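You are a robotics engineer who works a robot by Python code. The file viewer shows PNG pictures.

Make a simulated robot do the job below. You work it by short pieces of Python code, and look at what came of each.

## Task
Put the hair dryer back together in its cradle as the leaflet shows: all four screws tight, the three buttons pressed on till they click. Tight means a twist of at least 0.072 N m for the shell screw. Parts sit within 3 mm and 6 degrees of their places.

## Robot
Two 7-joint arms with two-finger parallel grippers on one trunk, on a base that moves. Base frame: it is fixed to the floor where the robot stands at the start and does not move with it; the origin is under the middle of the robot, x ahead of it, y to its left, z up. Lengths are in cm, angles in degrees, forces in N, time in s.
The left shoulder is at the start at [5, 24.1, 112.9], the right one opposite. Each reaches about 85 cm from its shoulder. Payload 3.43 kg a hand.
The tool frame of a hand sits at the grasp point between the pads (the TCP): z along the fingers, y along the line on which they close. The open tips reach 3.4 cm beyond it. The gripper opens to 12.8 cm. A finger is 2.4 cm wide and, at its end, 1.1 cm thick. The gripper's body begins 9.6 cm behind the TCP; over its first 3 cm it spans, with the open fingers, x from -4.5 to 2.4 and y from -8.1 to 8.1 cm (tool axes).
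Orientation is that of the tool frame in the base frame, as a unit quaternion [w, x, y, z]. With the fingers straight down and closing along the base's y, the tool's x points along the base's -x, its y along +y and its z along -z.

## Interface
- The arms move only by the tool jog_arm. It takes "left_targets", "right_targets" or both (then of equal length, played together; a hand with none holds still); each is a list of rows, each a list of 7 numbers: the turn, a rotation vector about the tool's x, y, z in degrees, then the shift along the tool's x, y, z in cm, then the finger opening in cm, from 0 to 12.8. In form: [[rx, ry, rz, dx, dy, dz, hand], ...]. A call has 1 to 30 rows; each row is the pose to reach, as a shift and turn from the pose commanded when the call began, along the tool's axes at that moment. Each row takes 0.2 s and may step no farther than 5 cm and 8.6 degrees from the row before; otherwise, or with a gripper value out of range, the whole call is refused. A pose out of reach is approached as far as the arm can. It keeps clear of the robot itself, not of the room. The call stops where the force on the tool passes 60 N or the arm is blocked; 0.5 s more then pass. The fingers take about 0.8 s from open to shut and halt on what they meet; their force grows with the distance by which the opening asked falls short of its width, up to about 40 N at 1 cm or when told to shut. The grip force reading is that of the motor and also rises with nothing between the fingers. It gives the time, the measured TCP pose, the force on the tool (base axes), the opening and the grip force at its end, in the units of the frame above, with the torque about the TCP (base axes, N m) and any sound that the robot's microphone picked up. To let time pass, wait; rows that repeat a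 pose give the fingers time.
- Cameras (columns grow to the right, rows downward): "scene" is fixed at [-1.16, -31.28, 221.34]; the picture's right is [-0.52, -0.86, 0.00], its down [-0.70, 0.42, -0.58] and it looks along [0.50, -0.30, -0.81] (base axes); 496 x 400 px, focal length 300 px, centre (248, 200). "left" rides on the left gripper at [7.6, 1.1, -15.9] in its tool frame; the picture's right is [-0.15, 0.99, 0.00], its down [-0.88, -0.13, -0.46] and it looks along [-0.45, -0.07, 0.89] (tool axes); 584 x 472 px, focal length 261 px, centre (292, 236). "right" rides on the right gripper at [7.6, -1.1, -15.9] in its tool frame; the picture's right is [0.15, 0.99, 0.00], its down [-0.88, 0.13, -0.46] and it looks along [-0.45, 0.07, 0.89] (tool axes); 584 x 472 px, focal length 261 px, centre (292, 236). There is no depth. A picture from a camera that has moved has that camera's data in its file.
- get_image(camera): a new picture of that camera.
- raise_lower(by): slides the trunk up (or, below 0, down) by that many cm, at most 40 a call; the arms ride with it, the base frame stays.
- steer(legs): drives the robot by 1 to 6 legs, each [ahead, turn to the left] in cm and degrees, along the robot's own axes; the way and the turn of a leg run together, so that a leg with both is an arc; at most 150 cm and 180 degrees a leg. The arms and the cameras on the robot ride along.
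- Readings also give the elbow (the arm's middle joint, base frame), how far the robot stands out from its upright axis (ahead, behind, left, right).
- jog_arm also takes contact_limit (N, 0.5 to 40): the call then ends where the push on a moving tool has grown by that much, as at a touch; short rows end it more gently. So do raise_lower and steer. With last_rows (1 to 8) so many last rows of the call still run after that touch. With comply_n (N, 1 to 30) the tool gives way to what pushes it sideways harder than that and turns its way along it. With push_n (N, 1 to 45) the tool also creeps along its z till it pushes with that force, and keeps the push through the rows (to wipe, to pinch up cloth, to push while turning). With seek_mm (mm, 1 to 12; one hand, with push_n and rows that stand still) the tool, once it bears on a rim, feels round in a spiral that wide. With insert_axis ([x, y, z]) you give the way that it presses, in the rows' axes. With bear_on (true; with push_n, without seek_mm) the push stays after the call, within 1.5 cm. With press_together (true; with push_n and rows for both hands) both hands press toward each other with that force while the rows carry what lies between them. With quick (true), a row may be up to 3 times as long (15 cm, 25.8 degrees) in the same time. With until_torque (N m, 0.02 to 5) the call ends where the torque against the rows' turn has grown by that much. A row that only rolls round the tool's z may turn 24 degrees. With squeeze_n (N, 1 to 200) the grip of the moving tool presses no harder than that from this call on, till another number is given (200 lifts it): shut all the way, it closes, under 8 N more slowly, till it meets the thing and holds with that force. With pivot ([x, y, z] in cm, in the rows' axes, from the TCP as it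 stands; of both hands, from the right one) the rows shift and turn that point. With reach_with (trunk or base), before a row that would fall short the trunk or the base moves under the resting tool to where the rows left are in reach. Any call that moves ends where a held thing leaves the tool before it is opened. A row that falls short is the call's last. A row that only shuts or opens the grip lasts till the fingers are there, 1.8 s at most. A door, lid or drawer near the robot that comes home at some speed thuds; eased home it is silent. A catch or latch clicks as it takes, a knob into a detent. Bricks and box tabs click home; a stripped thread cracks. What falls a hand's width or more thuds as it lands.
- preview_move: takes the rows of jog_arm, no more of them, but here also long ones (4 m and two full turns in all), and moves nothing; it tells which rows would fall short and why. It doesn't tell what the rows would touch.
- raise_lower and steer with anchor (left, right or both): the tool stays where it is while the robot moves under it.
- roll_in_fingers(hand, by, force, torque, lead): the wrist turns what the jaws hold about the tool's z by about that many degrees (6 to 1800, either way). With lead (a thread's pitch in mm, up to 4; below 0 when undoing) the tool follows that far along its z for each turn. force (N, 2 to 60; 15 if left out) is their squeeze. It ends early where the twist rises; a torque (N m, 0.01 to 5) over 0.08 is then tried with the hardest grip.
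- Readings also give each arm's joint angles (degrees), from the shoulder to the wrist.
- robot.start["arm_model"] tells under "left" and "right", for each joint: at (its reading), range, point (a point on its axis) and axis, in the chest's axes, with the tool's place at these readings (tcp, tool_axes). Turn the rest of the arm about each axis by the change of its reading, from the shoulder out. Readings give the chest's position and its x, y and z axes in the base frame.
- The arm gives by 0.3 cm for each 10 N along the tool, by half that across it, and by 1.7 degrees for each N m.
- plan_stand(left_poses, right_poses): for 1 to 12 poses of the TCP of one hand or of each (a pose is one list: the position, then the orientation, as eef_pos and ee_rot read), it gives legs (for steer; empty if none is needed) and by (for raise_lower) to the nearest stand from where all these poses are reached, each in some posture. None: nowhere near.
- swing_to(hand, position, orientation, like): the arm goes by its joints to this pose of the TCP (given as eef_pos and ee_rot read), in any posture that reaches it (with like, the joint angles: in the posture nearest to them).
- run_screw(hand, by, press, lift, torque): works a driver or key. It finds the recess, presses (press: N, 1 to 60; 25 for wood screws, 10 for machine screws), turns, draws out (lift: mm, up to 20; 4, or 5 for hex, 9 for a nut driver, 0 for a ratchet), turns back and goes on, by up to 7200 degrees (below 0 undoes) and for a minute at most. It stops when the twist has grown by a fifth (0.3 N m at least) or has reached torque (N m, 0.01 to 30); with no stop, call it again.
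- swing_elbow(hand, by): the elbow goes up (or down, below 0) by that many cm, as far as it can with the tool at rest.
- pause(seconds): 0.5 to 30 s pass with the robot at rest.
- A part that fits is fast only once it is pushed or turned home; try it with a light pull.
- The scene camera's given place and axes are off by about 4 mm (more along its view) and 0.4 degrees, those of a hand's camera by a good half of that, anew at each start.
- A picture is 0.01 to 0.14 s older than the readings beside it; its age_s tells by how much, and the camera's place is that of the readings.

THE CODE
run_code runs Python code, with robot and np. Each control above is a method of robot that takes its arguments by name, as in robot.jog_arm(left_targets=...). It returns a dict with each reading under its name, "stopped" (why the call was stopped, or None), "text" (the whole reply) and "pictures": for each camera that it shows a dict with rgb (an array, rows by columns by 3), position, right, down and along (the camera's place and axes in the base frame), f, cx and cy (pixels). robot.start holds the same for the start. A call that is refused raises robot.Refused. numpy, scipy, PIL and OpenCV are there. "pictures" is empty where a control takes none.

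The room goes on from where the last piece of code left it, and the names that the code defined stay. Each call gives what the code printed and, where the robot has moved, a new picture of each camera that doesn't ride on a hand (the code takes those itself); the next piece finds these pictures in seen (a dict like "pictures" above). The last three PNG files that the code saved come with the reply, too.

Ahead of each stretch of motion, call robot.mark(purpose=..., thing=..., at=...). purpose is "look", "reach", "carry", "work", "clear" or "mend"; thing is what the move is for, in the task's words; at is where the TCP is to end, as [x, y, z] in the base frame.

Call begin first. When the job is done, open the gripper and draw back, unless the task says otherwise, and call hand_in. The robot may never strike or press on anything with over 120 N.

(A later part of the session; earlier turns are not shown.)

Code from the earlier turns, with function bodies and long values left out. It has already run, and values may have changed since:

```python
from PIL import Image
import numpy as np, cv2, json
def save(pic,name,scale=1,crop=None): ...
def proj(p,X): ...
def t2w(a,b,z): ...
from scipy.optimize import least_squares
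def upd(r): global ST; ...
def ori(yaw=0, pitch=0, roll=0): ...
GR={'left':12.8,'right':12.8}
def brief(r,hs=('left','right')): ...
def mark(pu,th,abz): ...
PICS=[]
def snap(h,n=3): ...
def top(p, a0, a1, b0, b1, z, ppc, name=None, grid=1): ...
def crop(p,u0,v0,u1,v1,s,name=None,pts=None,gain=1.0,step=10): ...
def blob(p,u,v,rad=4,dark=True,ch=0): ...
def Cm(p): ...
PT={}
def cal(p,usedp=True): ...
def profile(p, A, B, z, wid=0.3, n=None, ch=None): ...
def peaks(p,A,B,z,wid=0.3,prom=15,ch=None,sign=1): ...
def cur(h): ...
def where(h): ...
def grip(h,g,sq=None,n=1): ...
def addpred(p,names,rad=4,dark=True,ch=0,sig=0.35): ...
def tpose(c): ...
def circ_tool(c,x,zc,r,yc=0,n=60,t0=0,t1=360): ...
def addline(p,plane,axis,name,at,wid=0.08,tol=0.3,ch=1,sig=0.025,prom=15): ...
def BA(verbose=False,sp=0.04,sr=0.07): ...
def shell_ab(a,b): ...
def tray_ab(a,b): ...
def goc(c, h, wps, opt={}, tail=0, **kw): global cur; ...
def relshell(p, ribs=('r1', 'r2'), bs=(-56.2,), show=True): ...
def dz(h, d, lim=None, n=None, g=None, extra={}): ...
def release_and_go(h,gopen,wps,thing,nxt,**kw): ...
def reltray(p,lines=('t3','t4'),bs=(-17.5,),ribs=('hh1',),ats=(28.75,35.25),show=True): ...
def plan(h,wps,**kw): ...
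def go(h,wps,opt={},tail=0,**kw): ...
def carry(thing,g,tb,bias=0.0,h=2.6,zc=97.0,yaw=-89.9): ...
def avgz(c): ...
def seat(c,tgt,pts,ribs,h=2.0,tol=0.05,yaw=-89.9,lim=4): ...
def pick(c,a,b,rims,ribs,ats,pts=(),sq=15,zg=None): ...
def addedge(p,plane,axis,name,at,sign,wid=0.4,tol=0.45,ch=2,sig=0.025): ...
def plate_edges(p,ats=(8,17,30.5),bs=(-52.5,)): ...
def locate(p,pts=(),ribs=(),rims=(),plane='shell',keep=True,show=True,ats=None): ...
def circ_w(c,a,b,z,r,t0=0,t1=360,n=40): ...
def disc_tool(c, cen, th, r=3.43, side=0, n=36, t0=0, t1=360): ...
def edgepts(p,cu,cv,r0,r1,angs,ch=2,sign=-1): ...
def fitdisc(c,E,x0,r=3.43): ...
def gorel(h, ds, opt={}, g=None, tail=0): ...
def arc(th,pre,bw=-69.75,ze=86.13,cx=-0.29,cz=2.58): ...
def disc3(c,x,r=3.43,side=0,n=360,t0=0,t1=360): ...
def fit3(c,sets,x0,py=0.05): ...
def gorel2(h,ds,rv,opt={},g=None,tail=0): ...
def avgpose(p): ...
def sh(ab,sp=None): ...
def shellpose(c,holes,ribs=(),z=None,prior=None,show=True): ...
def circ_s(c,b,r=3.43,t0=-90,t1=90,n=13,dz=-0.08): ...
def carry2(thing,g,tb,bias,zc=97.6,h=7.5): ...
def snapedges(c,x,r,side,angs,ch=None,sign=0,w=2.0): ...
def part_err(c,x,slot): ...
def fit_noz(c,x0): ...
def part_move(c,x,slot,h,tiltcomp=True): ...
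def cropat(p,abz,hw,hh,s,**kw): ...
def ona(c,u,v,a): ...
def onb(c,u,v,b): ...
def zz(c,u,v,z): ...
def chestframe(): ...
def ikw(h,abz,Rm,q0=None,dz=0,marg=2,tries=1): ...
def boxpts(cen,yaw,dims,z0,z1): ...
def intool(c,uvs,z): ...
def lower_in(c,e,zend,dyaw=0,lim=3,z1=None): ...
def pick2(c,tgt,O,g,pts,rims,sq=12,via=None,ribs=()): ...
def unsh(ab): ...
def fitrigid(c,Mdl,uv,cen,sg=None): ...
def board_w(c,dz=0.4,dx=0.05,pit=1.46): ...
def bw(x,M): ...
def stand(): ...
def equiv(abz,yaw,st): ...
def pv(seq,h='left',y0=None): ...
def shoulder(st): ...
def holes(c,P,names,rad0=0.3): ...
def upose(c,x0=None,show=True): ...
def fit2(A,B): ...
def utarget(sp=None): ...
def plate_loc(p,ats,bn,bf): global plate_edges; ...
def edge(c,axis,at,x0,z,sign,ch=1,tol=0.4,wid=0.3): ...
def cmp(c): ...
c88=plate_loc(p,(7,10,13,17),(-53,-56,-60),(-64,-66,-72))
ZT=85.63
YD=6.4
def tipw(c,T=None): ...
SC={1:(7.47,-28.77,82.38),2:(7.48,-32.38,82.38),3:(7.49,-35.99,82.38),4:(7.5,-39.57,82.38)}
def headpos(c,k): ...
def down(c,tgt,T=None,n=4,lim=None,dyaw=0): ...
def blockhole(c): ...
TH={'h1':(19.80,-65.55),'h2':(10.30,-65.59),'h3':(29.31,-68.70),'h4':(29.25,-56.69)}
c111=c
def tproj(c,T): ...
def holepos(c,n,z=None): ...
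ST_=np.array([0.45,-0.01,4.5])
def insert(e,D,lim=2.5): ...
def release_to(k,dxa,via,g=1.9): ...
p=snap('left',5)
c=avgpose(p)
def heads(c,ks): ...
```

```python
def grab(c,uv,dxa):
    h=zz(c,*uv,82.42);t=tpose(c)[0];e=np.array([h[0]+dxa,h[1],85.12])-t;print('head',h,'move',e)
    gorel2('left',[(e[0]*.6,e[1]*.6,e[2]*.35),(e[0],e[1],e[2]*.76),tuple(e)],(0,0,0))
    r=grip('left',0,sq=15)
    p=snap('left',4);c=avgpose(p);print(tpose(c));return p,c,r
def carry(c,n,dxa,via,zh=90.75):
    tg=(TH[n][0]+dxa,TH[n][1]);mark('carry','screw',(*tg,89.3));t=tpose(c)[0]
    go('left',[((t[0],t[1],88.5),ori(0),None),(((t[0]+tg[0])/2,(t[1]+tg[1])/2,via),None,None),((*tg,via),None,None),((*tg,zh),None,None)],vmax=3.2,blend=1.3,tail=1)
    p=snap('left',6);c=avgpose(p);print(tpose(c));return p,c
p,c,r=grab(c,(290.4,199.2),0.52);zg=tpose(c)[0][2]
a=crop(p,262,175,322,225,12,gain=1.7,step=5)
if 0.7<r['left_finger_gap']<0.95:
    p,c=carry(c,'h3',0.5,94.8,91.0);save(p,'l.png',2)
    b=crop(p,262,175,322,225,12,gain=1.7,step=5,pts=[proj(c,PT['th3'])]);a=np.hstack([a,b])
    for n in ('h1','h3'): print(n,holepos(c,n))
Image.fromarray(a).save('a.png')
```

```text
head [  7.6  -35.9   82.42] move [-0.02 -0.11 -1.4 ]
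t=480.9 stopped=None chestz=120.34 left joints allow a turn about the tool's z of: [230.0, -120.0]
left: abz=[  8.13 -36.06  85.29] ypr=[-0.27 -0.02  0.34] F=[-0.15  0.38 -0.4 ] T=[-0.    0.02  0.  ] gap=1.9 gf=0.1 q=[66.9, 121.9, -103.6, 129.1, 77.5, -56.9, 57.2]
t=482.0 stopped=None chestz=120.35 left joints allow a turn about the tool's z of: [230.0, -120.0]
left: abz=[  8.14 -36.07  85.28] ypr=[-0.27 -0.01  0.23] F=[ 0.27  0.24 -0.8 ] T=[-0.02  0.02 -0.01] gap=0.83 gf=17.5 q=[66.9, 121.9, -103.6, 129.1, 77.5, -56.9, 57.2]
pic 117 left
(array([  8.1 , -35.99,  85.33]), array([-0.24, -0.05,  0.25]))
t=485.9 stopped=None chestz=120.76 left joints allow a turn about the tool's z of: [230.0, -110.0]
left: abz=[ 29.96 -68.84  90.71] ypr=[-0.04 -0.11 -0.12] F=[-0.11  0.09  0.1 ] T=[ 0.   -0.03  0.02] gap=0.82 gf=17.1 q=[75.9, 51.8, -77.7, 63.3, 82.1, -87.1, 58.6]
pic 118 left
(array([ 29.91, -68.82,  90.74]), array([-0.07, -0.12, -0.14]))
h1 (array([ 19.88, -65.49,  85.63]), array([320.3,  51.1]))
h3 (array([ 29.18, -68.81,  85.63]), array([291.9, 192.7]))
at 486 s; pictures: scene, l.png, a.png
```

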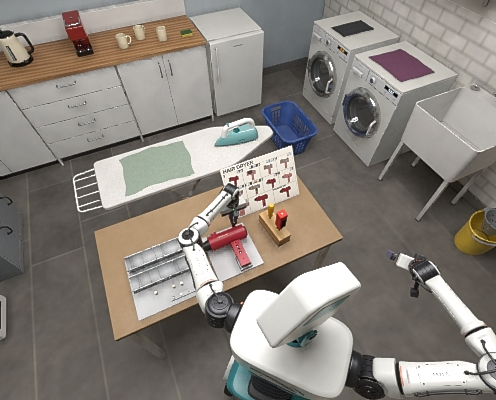

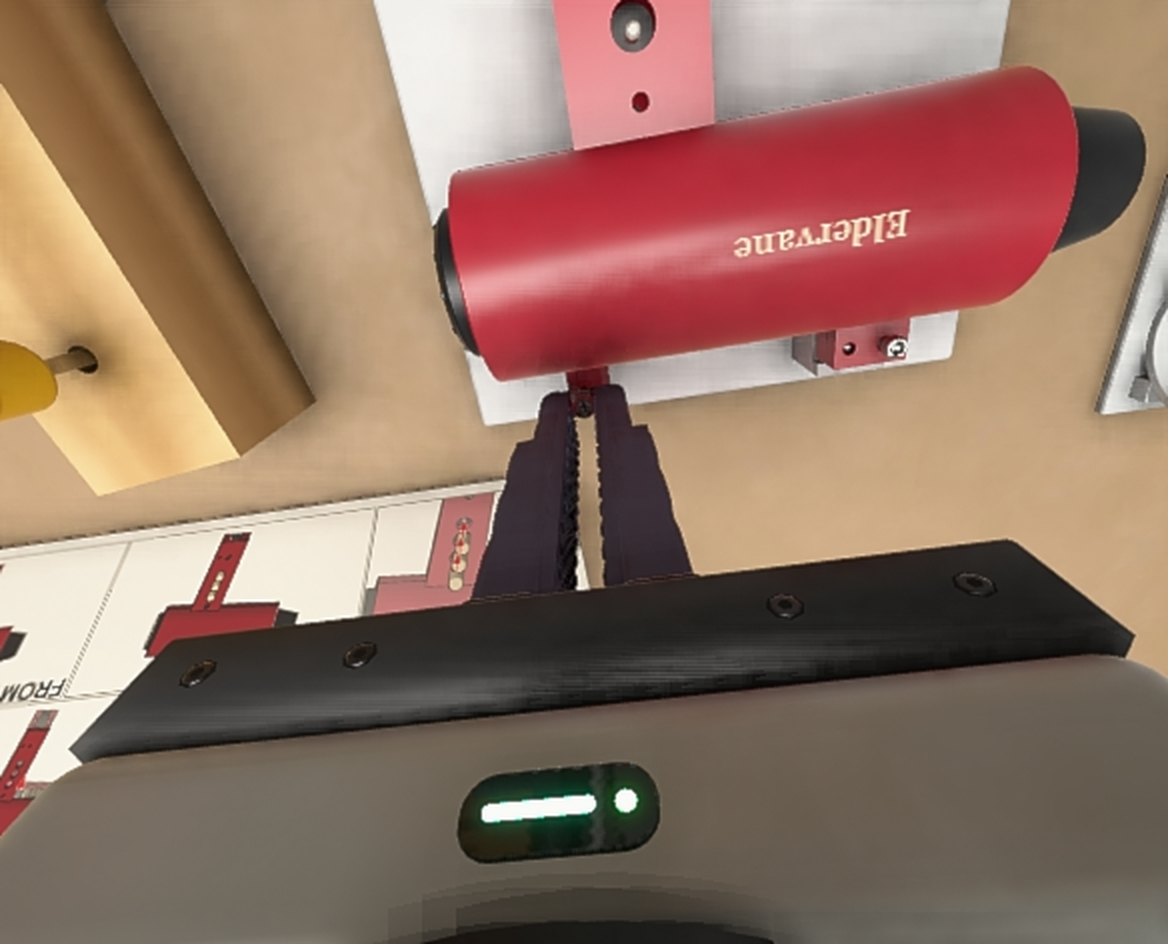

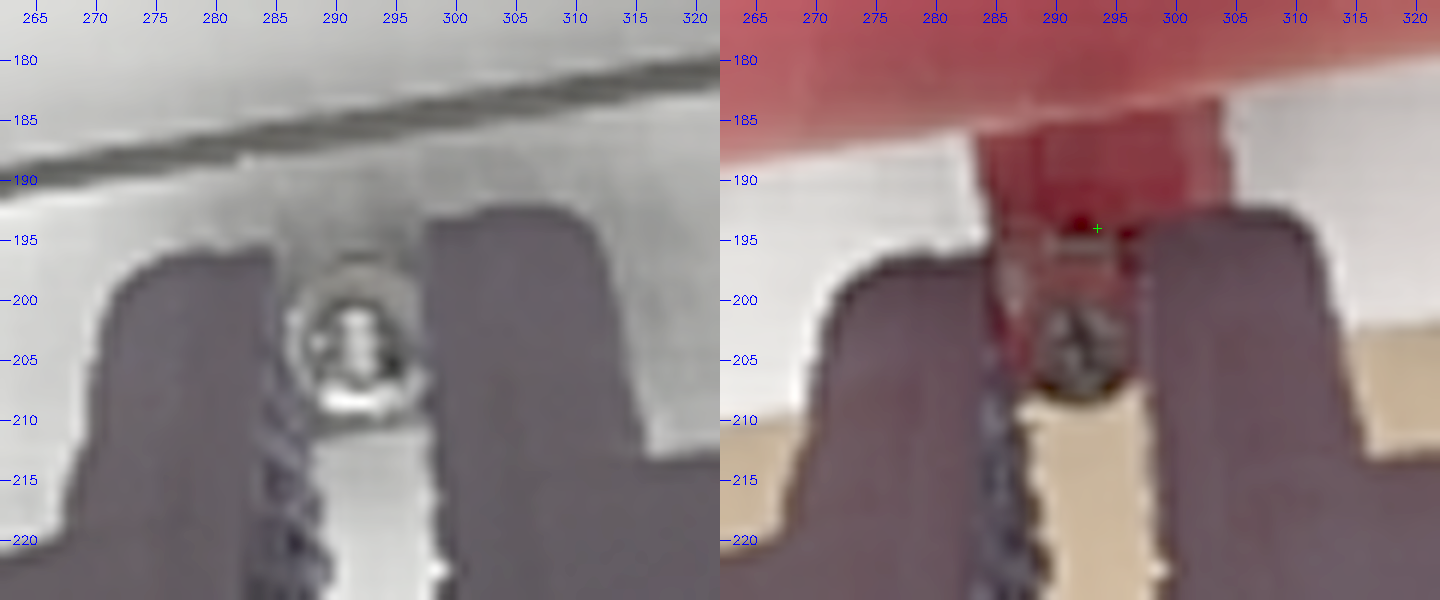

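```python
hx=intool(c,[(292,203.7)],zg-82.42)[0];print(hx,intool(c,[(292,197.0)],zg-80.5))
ST_=np.array([hx[0]-0.07,-0.01,zg-80.5]);tp=tipw(c,ST_)
lb=[edge(c,1,28.85,-69.6,ZT,-1,wid=0.12),edge(c,1,28.85,-67.8,ZT,1,wid=0.12)]
print(tp,lb,np.mean(lb),'pin',zz(c,*blob(c,424.5,174.3,4,True,0),ZT),'ref',zz(c88,*blob(c88,259,212,3.5,True,0),ZT),zz(c111,*blob(c111,273,194,4,True,0),ZT))
print([edge(c88,1,29.3,-69.6,ZT,-1),edge(c88,1,29.3,-67.8,ZT,1)],[edge(c111,1,29.3,-69.6,ZT,-1)])
print('plate far',edge(c,0,-73,32.06,80.66,-1,ch=2),edge(c,0,-64,32.06,80.66,-1,ch=2),'ref115',edge(cal(PICS[115]),0,-62,32.06,80.66,-1,ch=2),'ref111',edge(c111,0,-62,32.06,80.66,-1,ch=2))
```

```text
[0.57 0.01 2.91] [[ 0.45 -0.01  4.83]]
[ 29.4  -68.84  85.92] [-69.483, -67.718] -68.60050000000001 pin [ 29.31 -58.01  85.63] ref [ 29.29 -58.06  85.63] [ 29.62 -57.98  85.63]
[-69.557, -67.509] [-69.55]
plate far 32.178 32.159 ref115 32.069 ref111 32.116
at 486 s; pictures: none, as the robot has not moved
```

```python
def feed(e,tail=8):
    r=gorel2('left',[(e[0]*f,e[1]*f,0) for f in (0.5,0.85,1.0)],(0,0,0),opt=dict(push_n=2),tail=tail)
    p=snap('left',6);c=avgpose(p);print(tpose(c),'tip',tipw(c,ST_));return p,c
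p,c=feed((-0.01,0.22))
print(holepos(c,'h1'),[edge(c,1,28.75,-69.6,ZT,-1,wid=0.1),edge(c,1,28.75,-67.8,ZT,1,wid=0.1)],edge(c,0,-73,32.06,80.66,-1,ch=2))
crop(p,262,175,322,225,16,'a.png',gain=1.7,pts=[proj(c,t2w(*tipw(c,ST_)[:2],ZT))],step=5) is None
```

```text
t=488.4 stopped=None chestz=120.76 left joints allow a turn about the tool's z of: [230.0, -110.0]
left: abz=[ 29.97 -68.54  89.89] ypr=[-0.04 -0.11 -0.12] F=[ 0.56  0.37 -0.3 ] T=[-0.01 -0.02 -0.01] gap=0.82 gf=17.3 q=[74.9, 52.1, -77.7, 63.4, 81.9, -86.1, 58.4]
pic 119 left
(array([ 29.9 , -68.55,  89.93]), array([-0.02, -0.14, -0.18])) tip [ 29.38 -68.58  85.1 ]
(array([ 19.84, -65.52,  85.63]), array([316.8,  49.2])) [-69.509, -67.751] 32.169
at 488 s; pictures: scene, a.png
```

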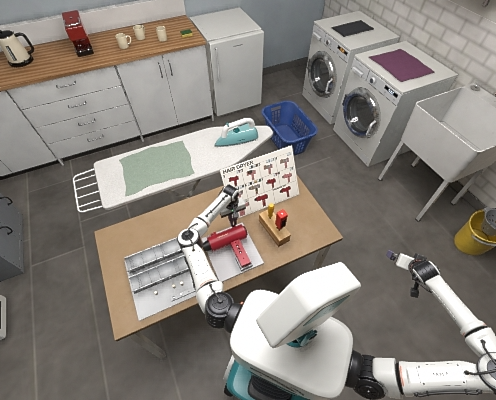

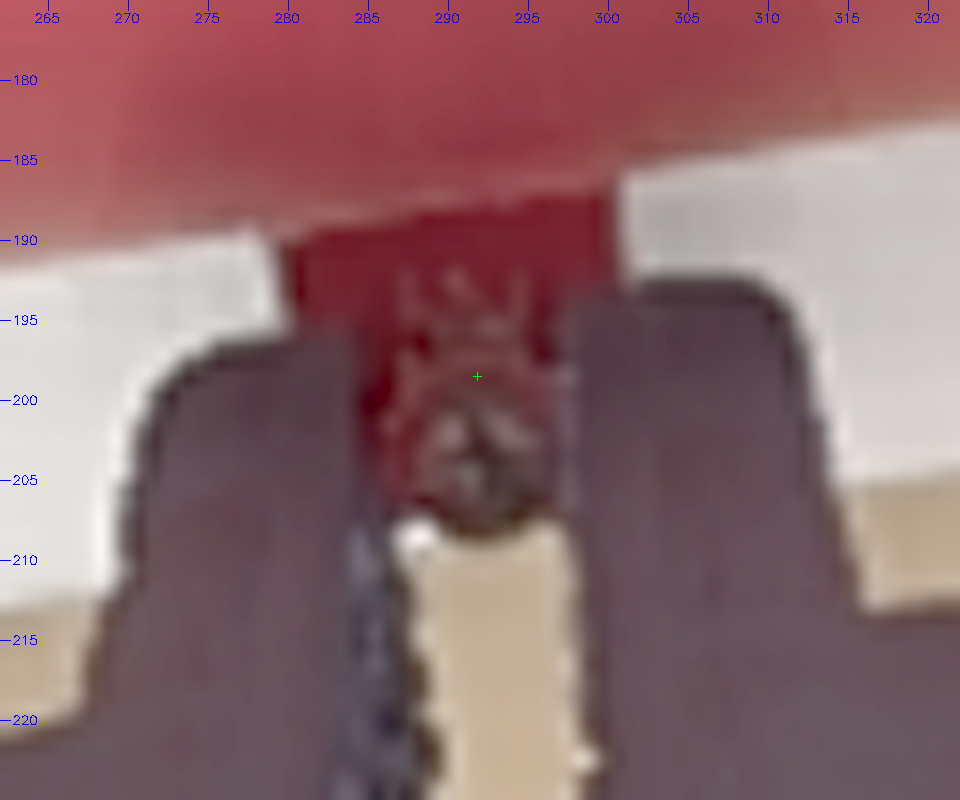

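```python
def release_to(k,dxa,via,drop=0,g=1.9):
    t=tpose(c)[0]
    r=upd(robot.jog_arm(left_targets=([[0,0,0,0,0,drop,0]] if drop else [])+[[0,0,0,0,0,drop,1.6]]));GR['left']=1.6;brief(r,('left',))
    mark('clear','screw',tuple(t+[0,0,5]))
    tg=(SC[k][0]+0.06+dxa,SC[k][1]+0.03)
    mark('reach','screw',(*tg,85.1))
    go('left',[((t[0],t[1],via),ori(0),1.6),(((t[0]+tg[0])/2,(t[1]+tg[1])/2,via),None,g),((*tg,89.5),None,g),((*tg,86.5),None,g)],vmax=3.5,blend=1.4,tail=1)
    p=snap('left',5);cc=avgpose(p);print(tpose(cc));return p,cc
p,c=release_to(2,-0.5,94,drop=0.28)
crop(p,255,170,395,240,8,'a.png',pts=heads(c,(1,2))) is None
```

```text
t=489.0 stopped=None chestz=120.76 left joints allow a turn about the tool's z of: [230.0, -110.0]
left: abz=[ 29.87 -68.69  89.55] ypr=[-0.04 -0.11 -0.12] F=[-0.66  0.42 -0.5 ] T=[-0.02  0.05 -0.01] gap=1.64 gf=0.0 q=[74.6, 51.9, -77.7, 63.2, 81.8, -85.7, 58.4]
t=492.6 stopped=None chestz=120.68 left joints allow a turn about the tool's z of: [220.0, -120.0]
left: abz=[  6.98 -32.48  86.48] ypr=[-0.04 -0.    0.  ] F=[0.01 0.71 0.6 ] T=[0.01 0.04 0.  ] gap=1.92 gf=0.1 q=[65.9, 129.4, -104.2, 129.5, 80.3, -55.0, 48.9]
pic 120 left
(array([  6.93, -32.48,  86.46]), array([-0.07,  0.03, -0.02]))
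at 493 s; pictures: scene, a.png
```

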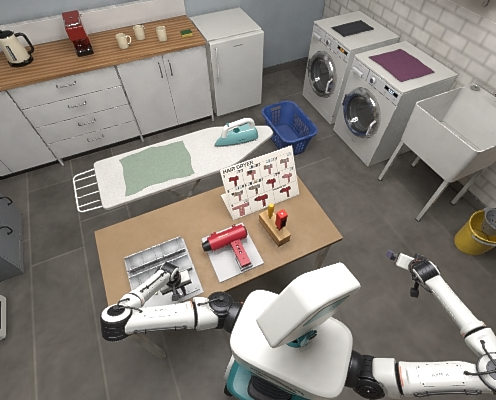

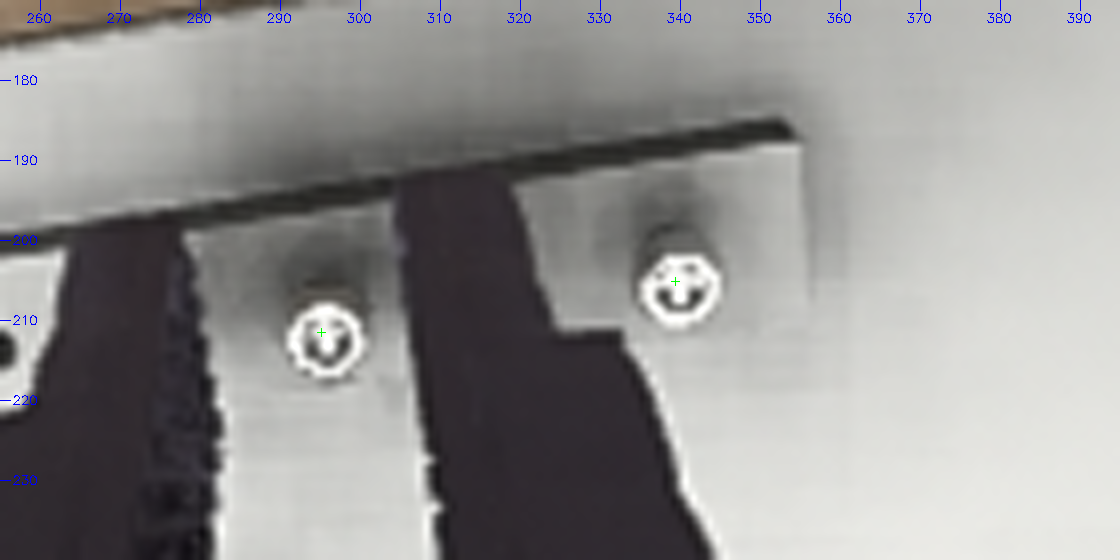

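```python
p,c,r=grab(c,(295.8,212.5),-0.5);zg=tpose(c)[0][2]
a=crop(p,262,185,322,235,12,gain=1.7,step=5)
if 0.7<r['left_finger_gap']<0.95:
    p,c=carry(c,'h1',-0.53,92.8,zg+5.95);save(p,'l.png',2)
    b=crop(p,262,185,322,235,12,gain=1.7,step=5,pts=[proj(c,PT['th1'])]);a=np.hstack([a,b])
    for n in ('h1','h2'): print(n,holepos(c,n))
Image.fromarray(a).save('a.png')
```

```text
head [  7.57 -32.34  82.42] move [ 0.14  0.14 -1.34]
t=493.7 stopped=None chestz=120.68 left joints allow a turn about the tool's z of: [220.0, -130.0]
left: abz=[  7.3  -32.26  85.06] ypr=[-0.04 -0.01  0.11] F=[ 0.12 -0.19 -0.2 ] T=[-0.01 -0.04  0.03] gap=1.92 gf=0.0 q=[65.9, 127.5, -106.5, 127.7, 78.9, -52.9, 49.6]
t=495.0 stopped=None chestz=120.68 left joints allow a turn about the tool's z of: [220.0, -130.0]
left: abz=[  7.3  -32.27  85.06] ypr=[-0.04 -0.01  0.11] F=[ 0.22 -0.17  0.1 ] T=[-0.02 -0.01 -0.02] gap=0.81 gf=15.4 q=[65.9, 127.5, -106.5, 127.8, 78.9, -52.9, 49.6]
pic 121 left
(array([  7.27, -32.26,  85.07]), array([-0.08,  0.04,  0.07]))
t=498.4 stopped=None chestz=120.69 left joints allow a turn about the tool's z of: [250.0, -90.0]
left: abz=[ 19.34 -65.59  90.93] ypr=[-0.15 -0.01  0.23] F=[0.25 1.24 0.3 ] T=[-0.   -0.05 -0.01] gap=0.81 gf=15.6 q=[73.3, 65.8, -79.3, 97.5, 82.7, -86.5, 79.1]
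pic 122 left
(array([ 19.32, -65.6 ,  90.99]), array([-0.15,  0.03,  0.19]))
h1 (array([ 19.96, -65.57,  85.63]), array([294.1, 206.9]))
h2 (array([ 10.34, -65.53,  85.63]), array([274.1,  78.3]))
at 498 s; pictures: scene, l.png, a.png
```

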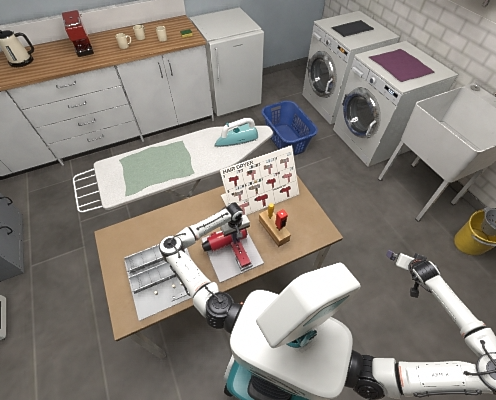

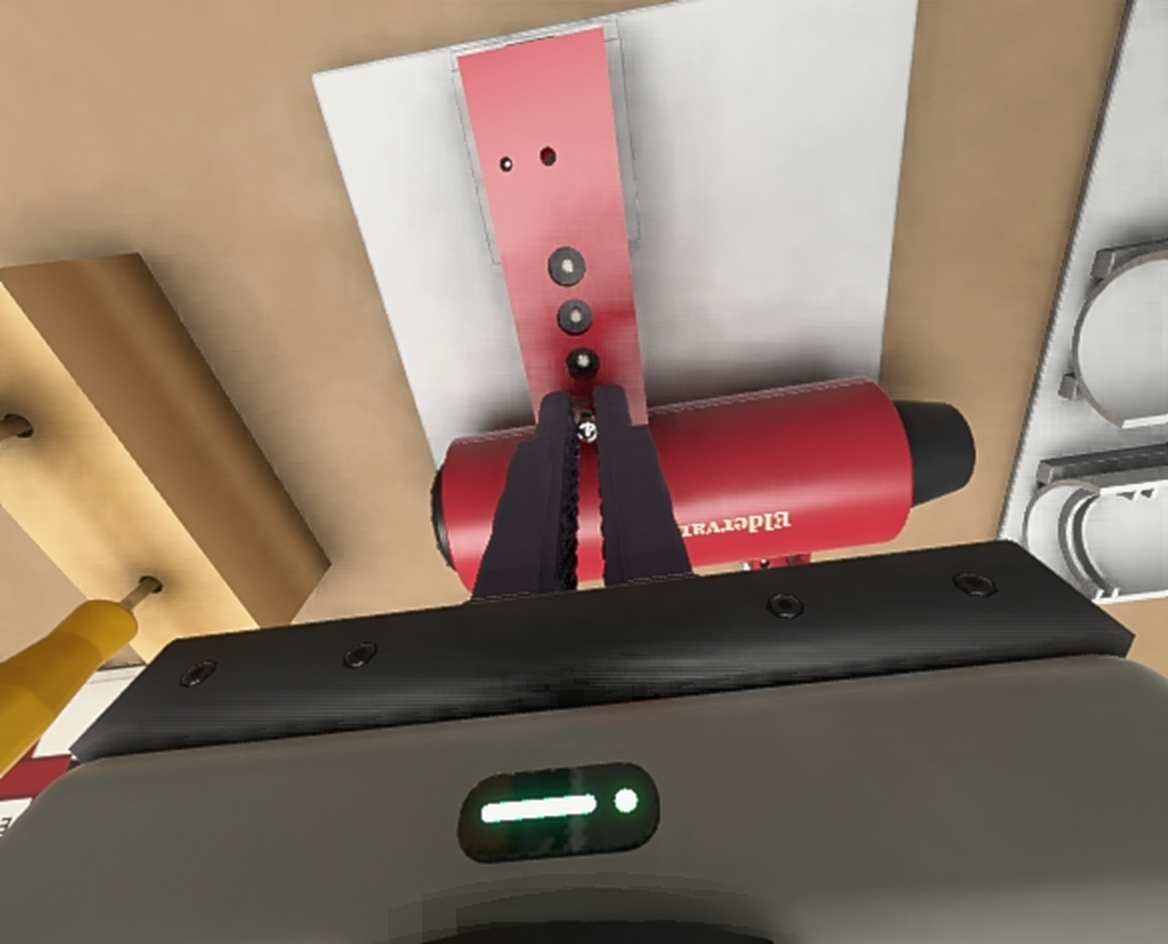

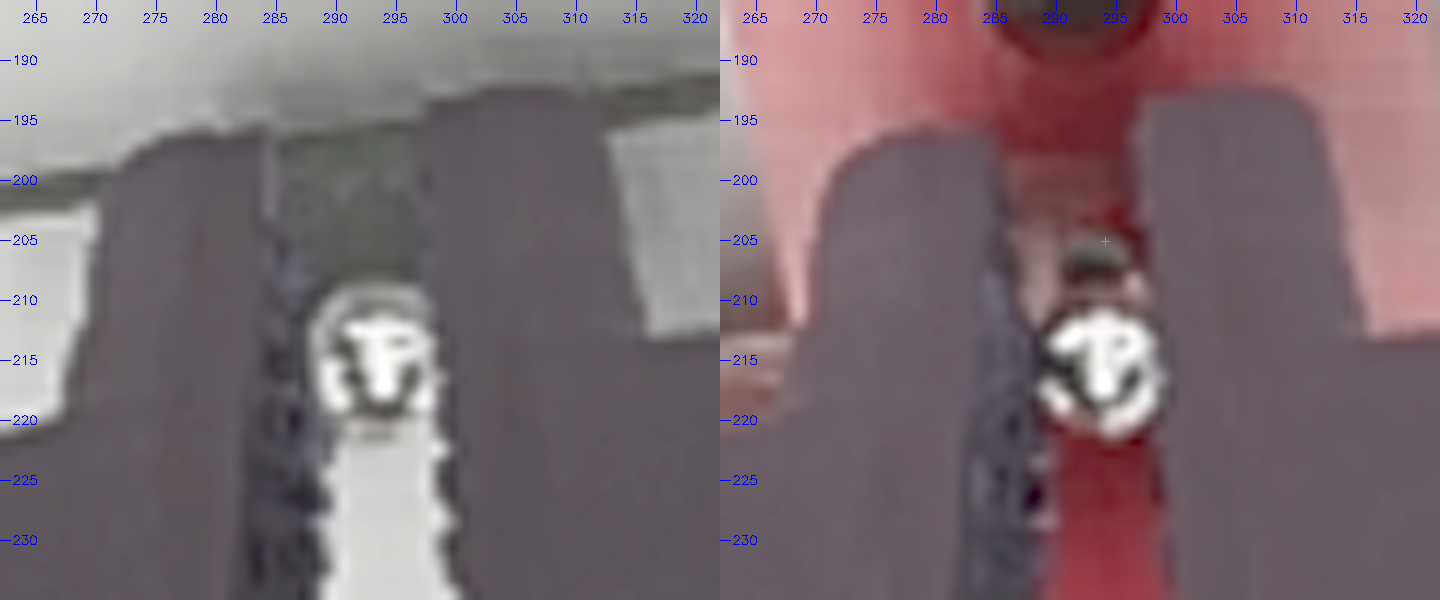

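```python
hx=intool(c,[(293.7,215.8)],zg-82.42)[0];print(hx,intool(c,[(293.3,207.0)],zg-80.5))
def bigholes(c,ks=(0,1,2)):
    out=[]
    for k in ks:
        x0=np.array([17.76-1.9*k,-65.56]);pts=[]
        for th in np.radians(np.arange(0,360,15)):
            d=np.array([np.cos(th),np.sin(th)]);ab,g=profile(c,x0+d*.4,x0+d*1.0,ZT,0.04,ch=0);dg=np.gradient(g);i=np.argmax(dg);w=np.clip(dg-dg[i]*.5,0,None)*(abs(np.arange(len(g))-i)<6)
            if dg[i]>3: pts.append((ab*w[:,None]).sum(0)/w.sum())
        if len(pts)<8: out.append(None);continue
        pts=np.array(pts);s=least_squares(lambda x:(np.linalg.norm(pts-x[:2],axis=1)-x[2])/.02,np.r_[x0,.7],loss='cauchy');out.append(np.round(s.x,3))
    return out
B=bigholes(c);print(B,'ref88',bigholes(c88),holepos(c88,'h1')[0],holepos(c88,'h2')[0])
ST_=np.array([hx[0]-0.05,-0.0,zg-80.5]);tp=tipw(c,ST_);print(tp)
```

```text
[-0.32  0.01  2.65] [[-0.34 -0.02  4.57]]
[array([ 17.78, -65.47,   0.7 ]), array([ 15.88, -65.5 ,   0.71]), array([ 13.98, -65.5 ,   0.71])] ref88 [array([ 17.74, -65.53,   0.72]), array([ 15.84, -65.55,   0.71]), array([ 13.94, -65.55,   0.71])] [ 19.79 -65.53  85.63] [ 10.29 -65.57  85.63]
[ 19.69 -65.58  86.42]
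at 498 s; pictures: none, as the robot has not moved
```

```python
def feed(e,d0,tail=10):
    r=gorel2('left',[(e[0]*f,e[1]*f,-d0*g) for f,g in ((0.6,.35),(0.95,.75),(1.0,1))],(0,0,0),opt=dict(push_n=2),tail=tail)
    p=snap('left',6);c=avgpose(p);print(tpose(c),'tip',tipw(c,ST_));return p,c
p,c=feed((0.11,0.08),0.5,11)
print(bigholes(c,(1,2)))
crop(p,262,185,322,235,16,'a.png',gain=1.7,pts=[proj(c,t2w(*tipw(c,ST_)[:2],ZT))],step=5) is None
```

```text
t=501.5 stopped=None chestz=120.69 left joints allow a turn about the tool's z of: [250.0, -90.0]
left: abz=[ 19.41 -65.56  89.24] ypr=[-0.15 -0.01  0.11] F=[-0.11  0.09 -0.2 ] T=[-0.01  0.02 -0.01] gap=0.81 gf=15.4 q=[71.4, 65.7, -79.8, 96.8, 81.6, -84.2, 78.7]
pic 123 left
(array([ 19.34, -65.53,  89.28]), array([-0.16,  0.03,  0.11])) tip [ 19.71 -65.52  84.71]
[array([ 15.78, -65.55,   0.71]), array([ 13.89, -65.55,   0.71])]
at 502 s; pictures: scene, a.png
```

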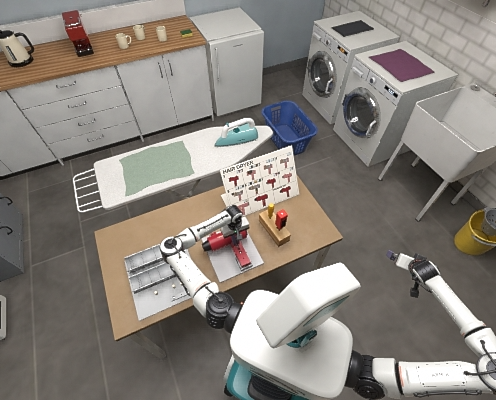

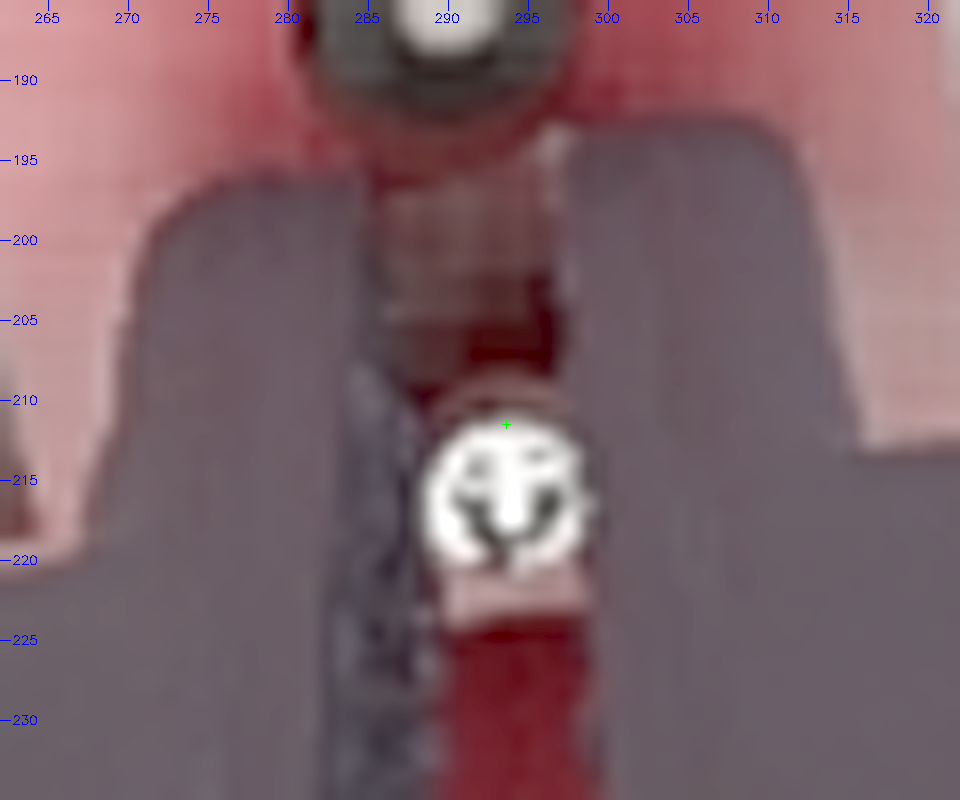

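```python
p,c=release_to(1,0.0,92.5)
crop(p,255,170,335,240,10,'a.png',pts=heads(c,(1,))) is None
```

```text
t=502.3 stopped=None chestz=120.69 left joints allow a turn about the tool's z of: [250.0, -90.0]
left: abz=[ 19.41 -65.58  89.22] ypr=[ 0.19 -0.01  0.11] F=[-0.55  0.34 -0.2 ] T=[-0.    0.01 -0.01] gap=1.65 gf=0.0 q=[71.3, 65.6, -79.8, 96.8, 81.5, -84.2, 79.1]
t=505.7 stopped=None chestz=120.47 left joints allow a turn about the tool's z of: [210.0, -130.0]
left: abz=[  7.75 -28.63  86.54] ypr=[-0.38 -0.01  0.11] F=[ 0.81 -0.   -0.5 ] T=[-0.02  0.01  0.05] gap=1.84 gf=0.0 q=[67.3, 132.9, -105.9, 124.5, 84.1, -54.5, 39.0]
pic 124 left
(array([  7.74, -28.67,  86.65]), array([-0.28,  0.05,  0.16]))
at 506 s; pictures: scene, a.png
```

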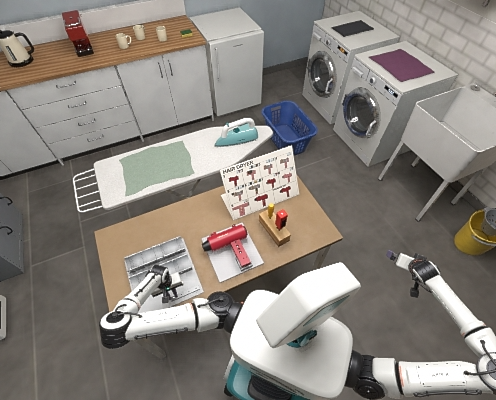

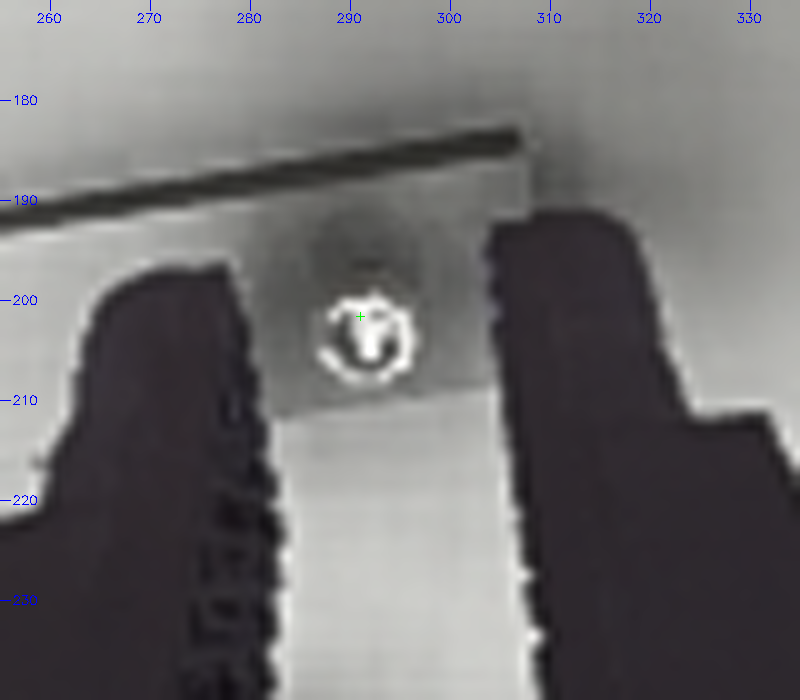

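```python
p,c,r=grab(c,(291.8,203.9),0.05);zg=tpose(c)[0][2]
a=crop(p,262,180,322,230,12,gain=1.7,step=5)
if 0.7<r['left_finger_gap']<0.95:
    p,c=carry(c,'h2',0.05,92.5,zg+6.0);save(p,'l.png',2)
    b=crop(p,262,180,322,230,12,gain=1.7,step=5,pts=[proj(c,PT['th2'])]);a=np.hstack([a,b])
    print(holepos(c,'h2'),bigholes(c,(2,)))
Image.fromarray(a).save('a.png')
```

```text
head [  7.67 -28.74  82.42] move [-0.02 -0.07 -1.53]
t=506.5 stopped=None chestz=120.47 left joints allow a turn about the tool's z of: [210.0, -130.0]
left: abz=[  7.5  -28.87  85.  ] ypr=[-0.38 -0.01  0.23] F=[-0.87 -0.31  0.2 ] T=[ 0.    0.   -0.04] gap=1.84 gf=0.1 q=[67.4, 131.0, -108.8, 123.9, 81.7, -52.1, 40.8]
t=507.7 stopped=None chestz=120.52 left joints allow a turn about the tool's z of: [210.0, -130.0]
left: abz=[  7.52 -28.86  85.  ] ypr=[-0.27  0.1   0.24] F=[ 0.43 -0.25  0.9 ] T=[-0.04  0.03  0.02] gap=0.82 gf=26.5 q=[68.4, 131.4, -109.0, 123.9, 81.6, -52.9, 40.7]
pic 125 left
(array([  7.51, -28.88,  85.06]), array([-0.23,  0.14,  0.17]))
t=511.0 stopped=None chestz=120.38 left joints allow a turn about the tool's z of: [260.0, -70.0]
left: abz=[ 10.48 -65.32  91.05] ypr=[ 0.42 -0.11 -0.01] F=[0.35 0.45 0.6 ] T=[-0.03 -0.    0.01] gap=0.81 gf=25.9 q=[72.8, 68.1, -80.9, 115.9, 81.4, -86.6, 95.9]
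pic 126 left
(array([ 10.46, -65.37,  91.07]), array([ 0.39, -0.09, -0.02]))
(array([ 10.98, -65.32,  85.63]), array([294.4, 205.3])) [array([ 13.93, -65.42,   0.7 ])]
at 511 s; pictures: scene, l.png, a.png
```

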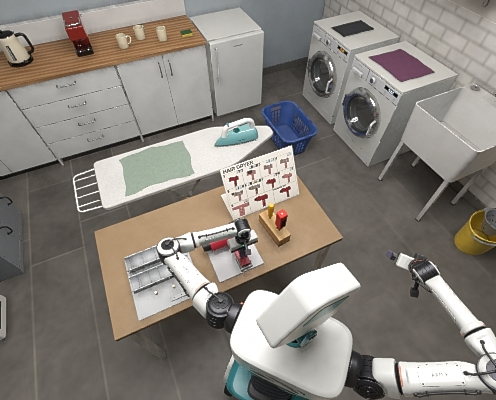

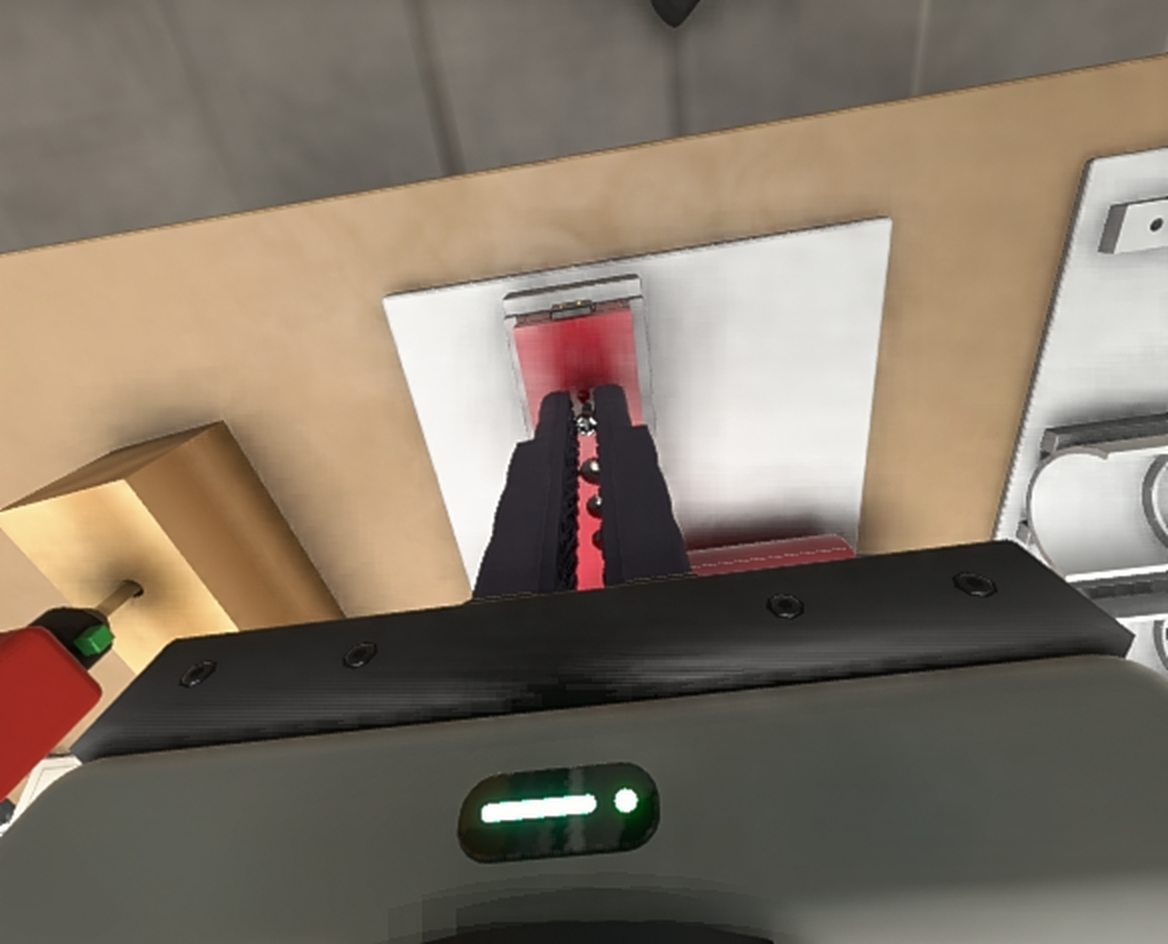

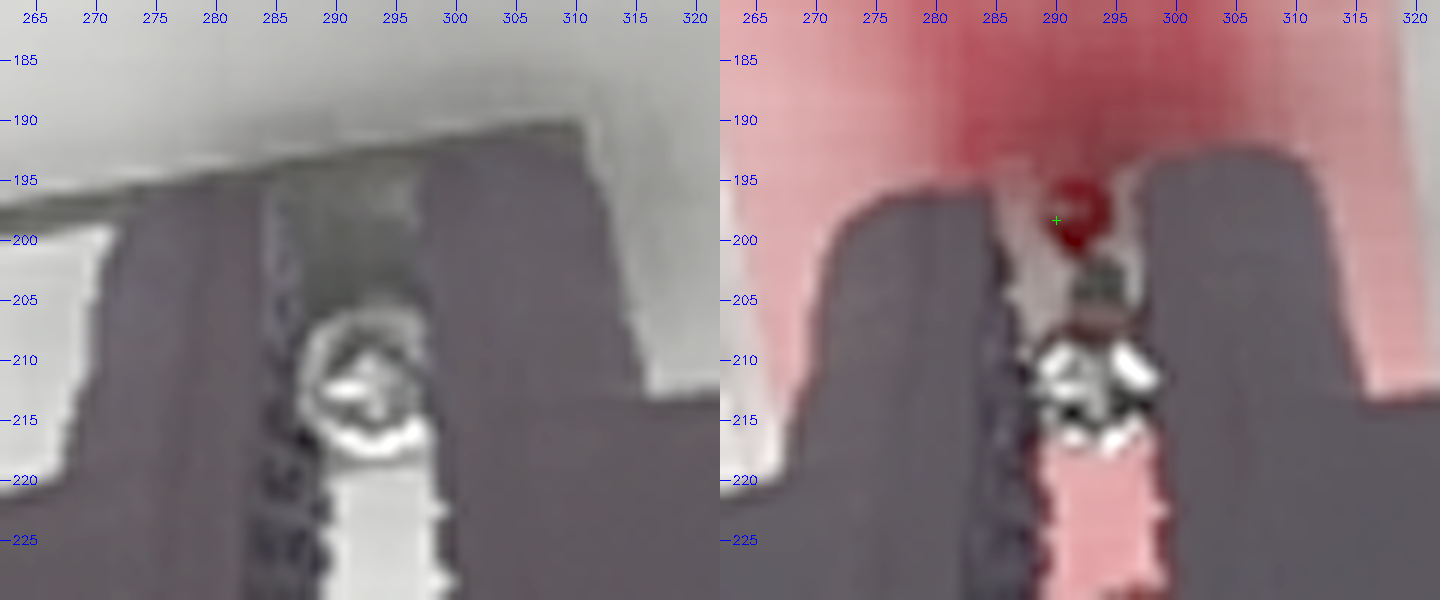

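```python
hx=intool(c,[(293.2,212.5)],zg-82.42)[0];tx=intool(c,[(293.7,203.9)],zg-80.5)[0];print(hx,tx)
ST_=np.array([(hx[0]-0.05+tx[0])/2,tx[1],zg-80.5]);tp=tipw(c,ST_);h=zz(c,291.7,197.8,ZT);print(tp,h)
e=(h-tp)[:2];e=e*0.85
p,c=feed(e,tp[2]-ZT-0.3,11)
crop(p,262,185,322,235,16,'a.png',gain=1.7,pts=[proj(c,t2w(*tipw(c,ST_)[:2],ZT))],step=5) is None
```

```text
[-0.04  0.01  2.64] [-0.07  0.05  4.56]
[ 10.53 -65.31  86.51] [ 10.27 -65.45  85.63]
t=514.1 stopped=None chestz=120.38 left joints allow a turn about the tool's z of: [270.0, -70.0]
left: abz=[ 10.26 -65.52  89.41] ypr=[ 0.3  -0.11 -0.12] F=[-0.02  0.2   0.1 ] T=[-0.02 -0.   -0.03] gap=0.81 gf=26.2 q=[70.8, 67.6, -81.8, 115.7, 79.4, -84.4, 96.3]
pic 127 left
(array([ 10.25, -65.54,  89.41]), array([ 0.33, -0.05, -0.14])) tip [ 10.33 -65.49  84.86]
at 514 s; pictures: scene, a.png
```

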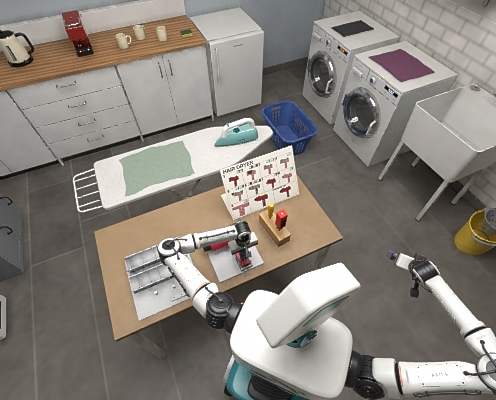

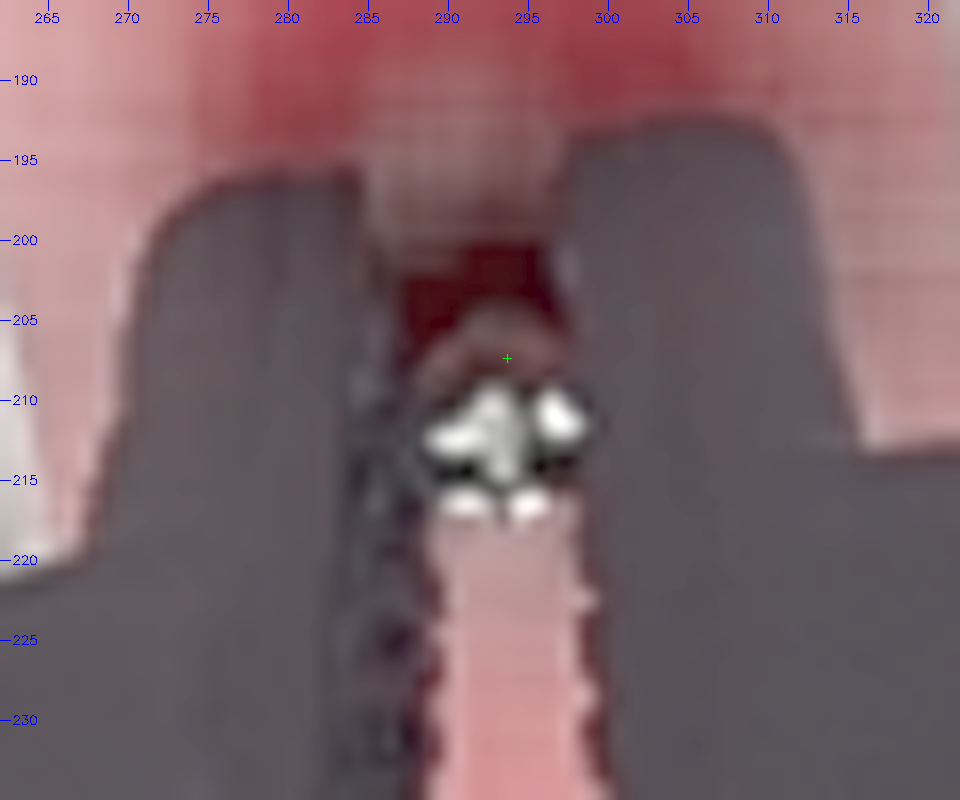

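```python
t=tpose(c)[0]
r=grip('left',1.6)
mark('reach','screwdriver',(16.4,-88.5,96.1))
r=go('left',[((t[0],t[1],93),ori(0),1.6),((13,-75.5,106),ori(4),6.6),((16.44,-88.5,107.5),ori(YD),6.6)],vmax=3.5,blend=1.6,tail=1)
p=snap('left',5);save(p,'l.png',2);c=avgpose(p);print(tpose(c))
u,v=blob(p,*proj(c,PT['dtop']),10,False,2);print(u,v,zz(c,u,v,102.3))
top(c,12,21,-93,-84,102.3,60,'a.png');
crop(p,400,70,570,250,6,'b.png') is None
```

```text
t=514.9 stopped=None chestz=120.38 left joints allow a turn about the tool's z of: [270.0, -70.0]
left: abz=[ 10.26 -65.52  89.41] ypr=[ 0.3  -0.11 -0.12] F=[ 0.72 -0.92  0.1 ] T=[ 0.02  0.01 -0.02] gap=1.6 gf=0.1 q=[70.8, 67.6, -81.8, 115.6, 79.4, -84.4, 96.3]
t=517.7 stopped=None chestz=120.76 left joints allow a turn about the tool's z of: [250.0, -80.0]
left: abz=[ 16.42 -88.61 107.38] ypr=[ 5.92 -0.46  0.11] F=[-1.12 -0.74 -0.4 ] T=[ 0.   -0.01  0.01] gap=6.53 gf=0.1 q=[95.7, 20.8, -78.9, 50.7, 86.3, -103.7, 83.9]
pic 128 left
(array([ 16.42, -88.54, 107.39]), array([ 5.95, -0.48,  0.1 ]))
292.0667225013959 200.02977852224083 [ 16.29 -88.6  102.3 ]
at 518 s; pictures: scene, l.png, a.png, b.png
```

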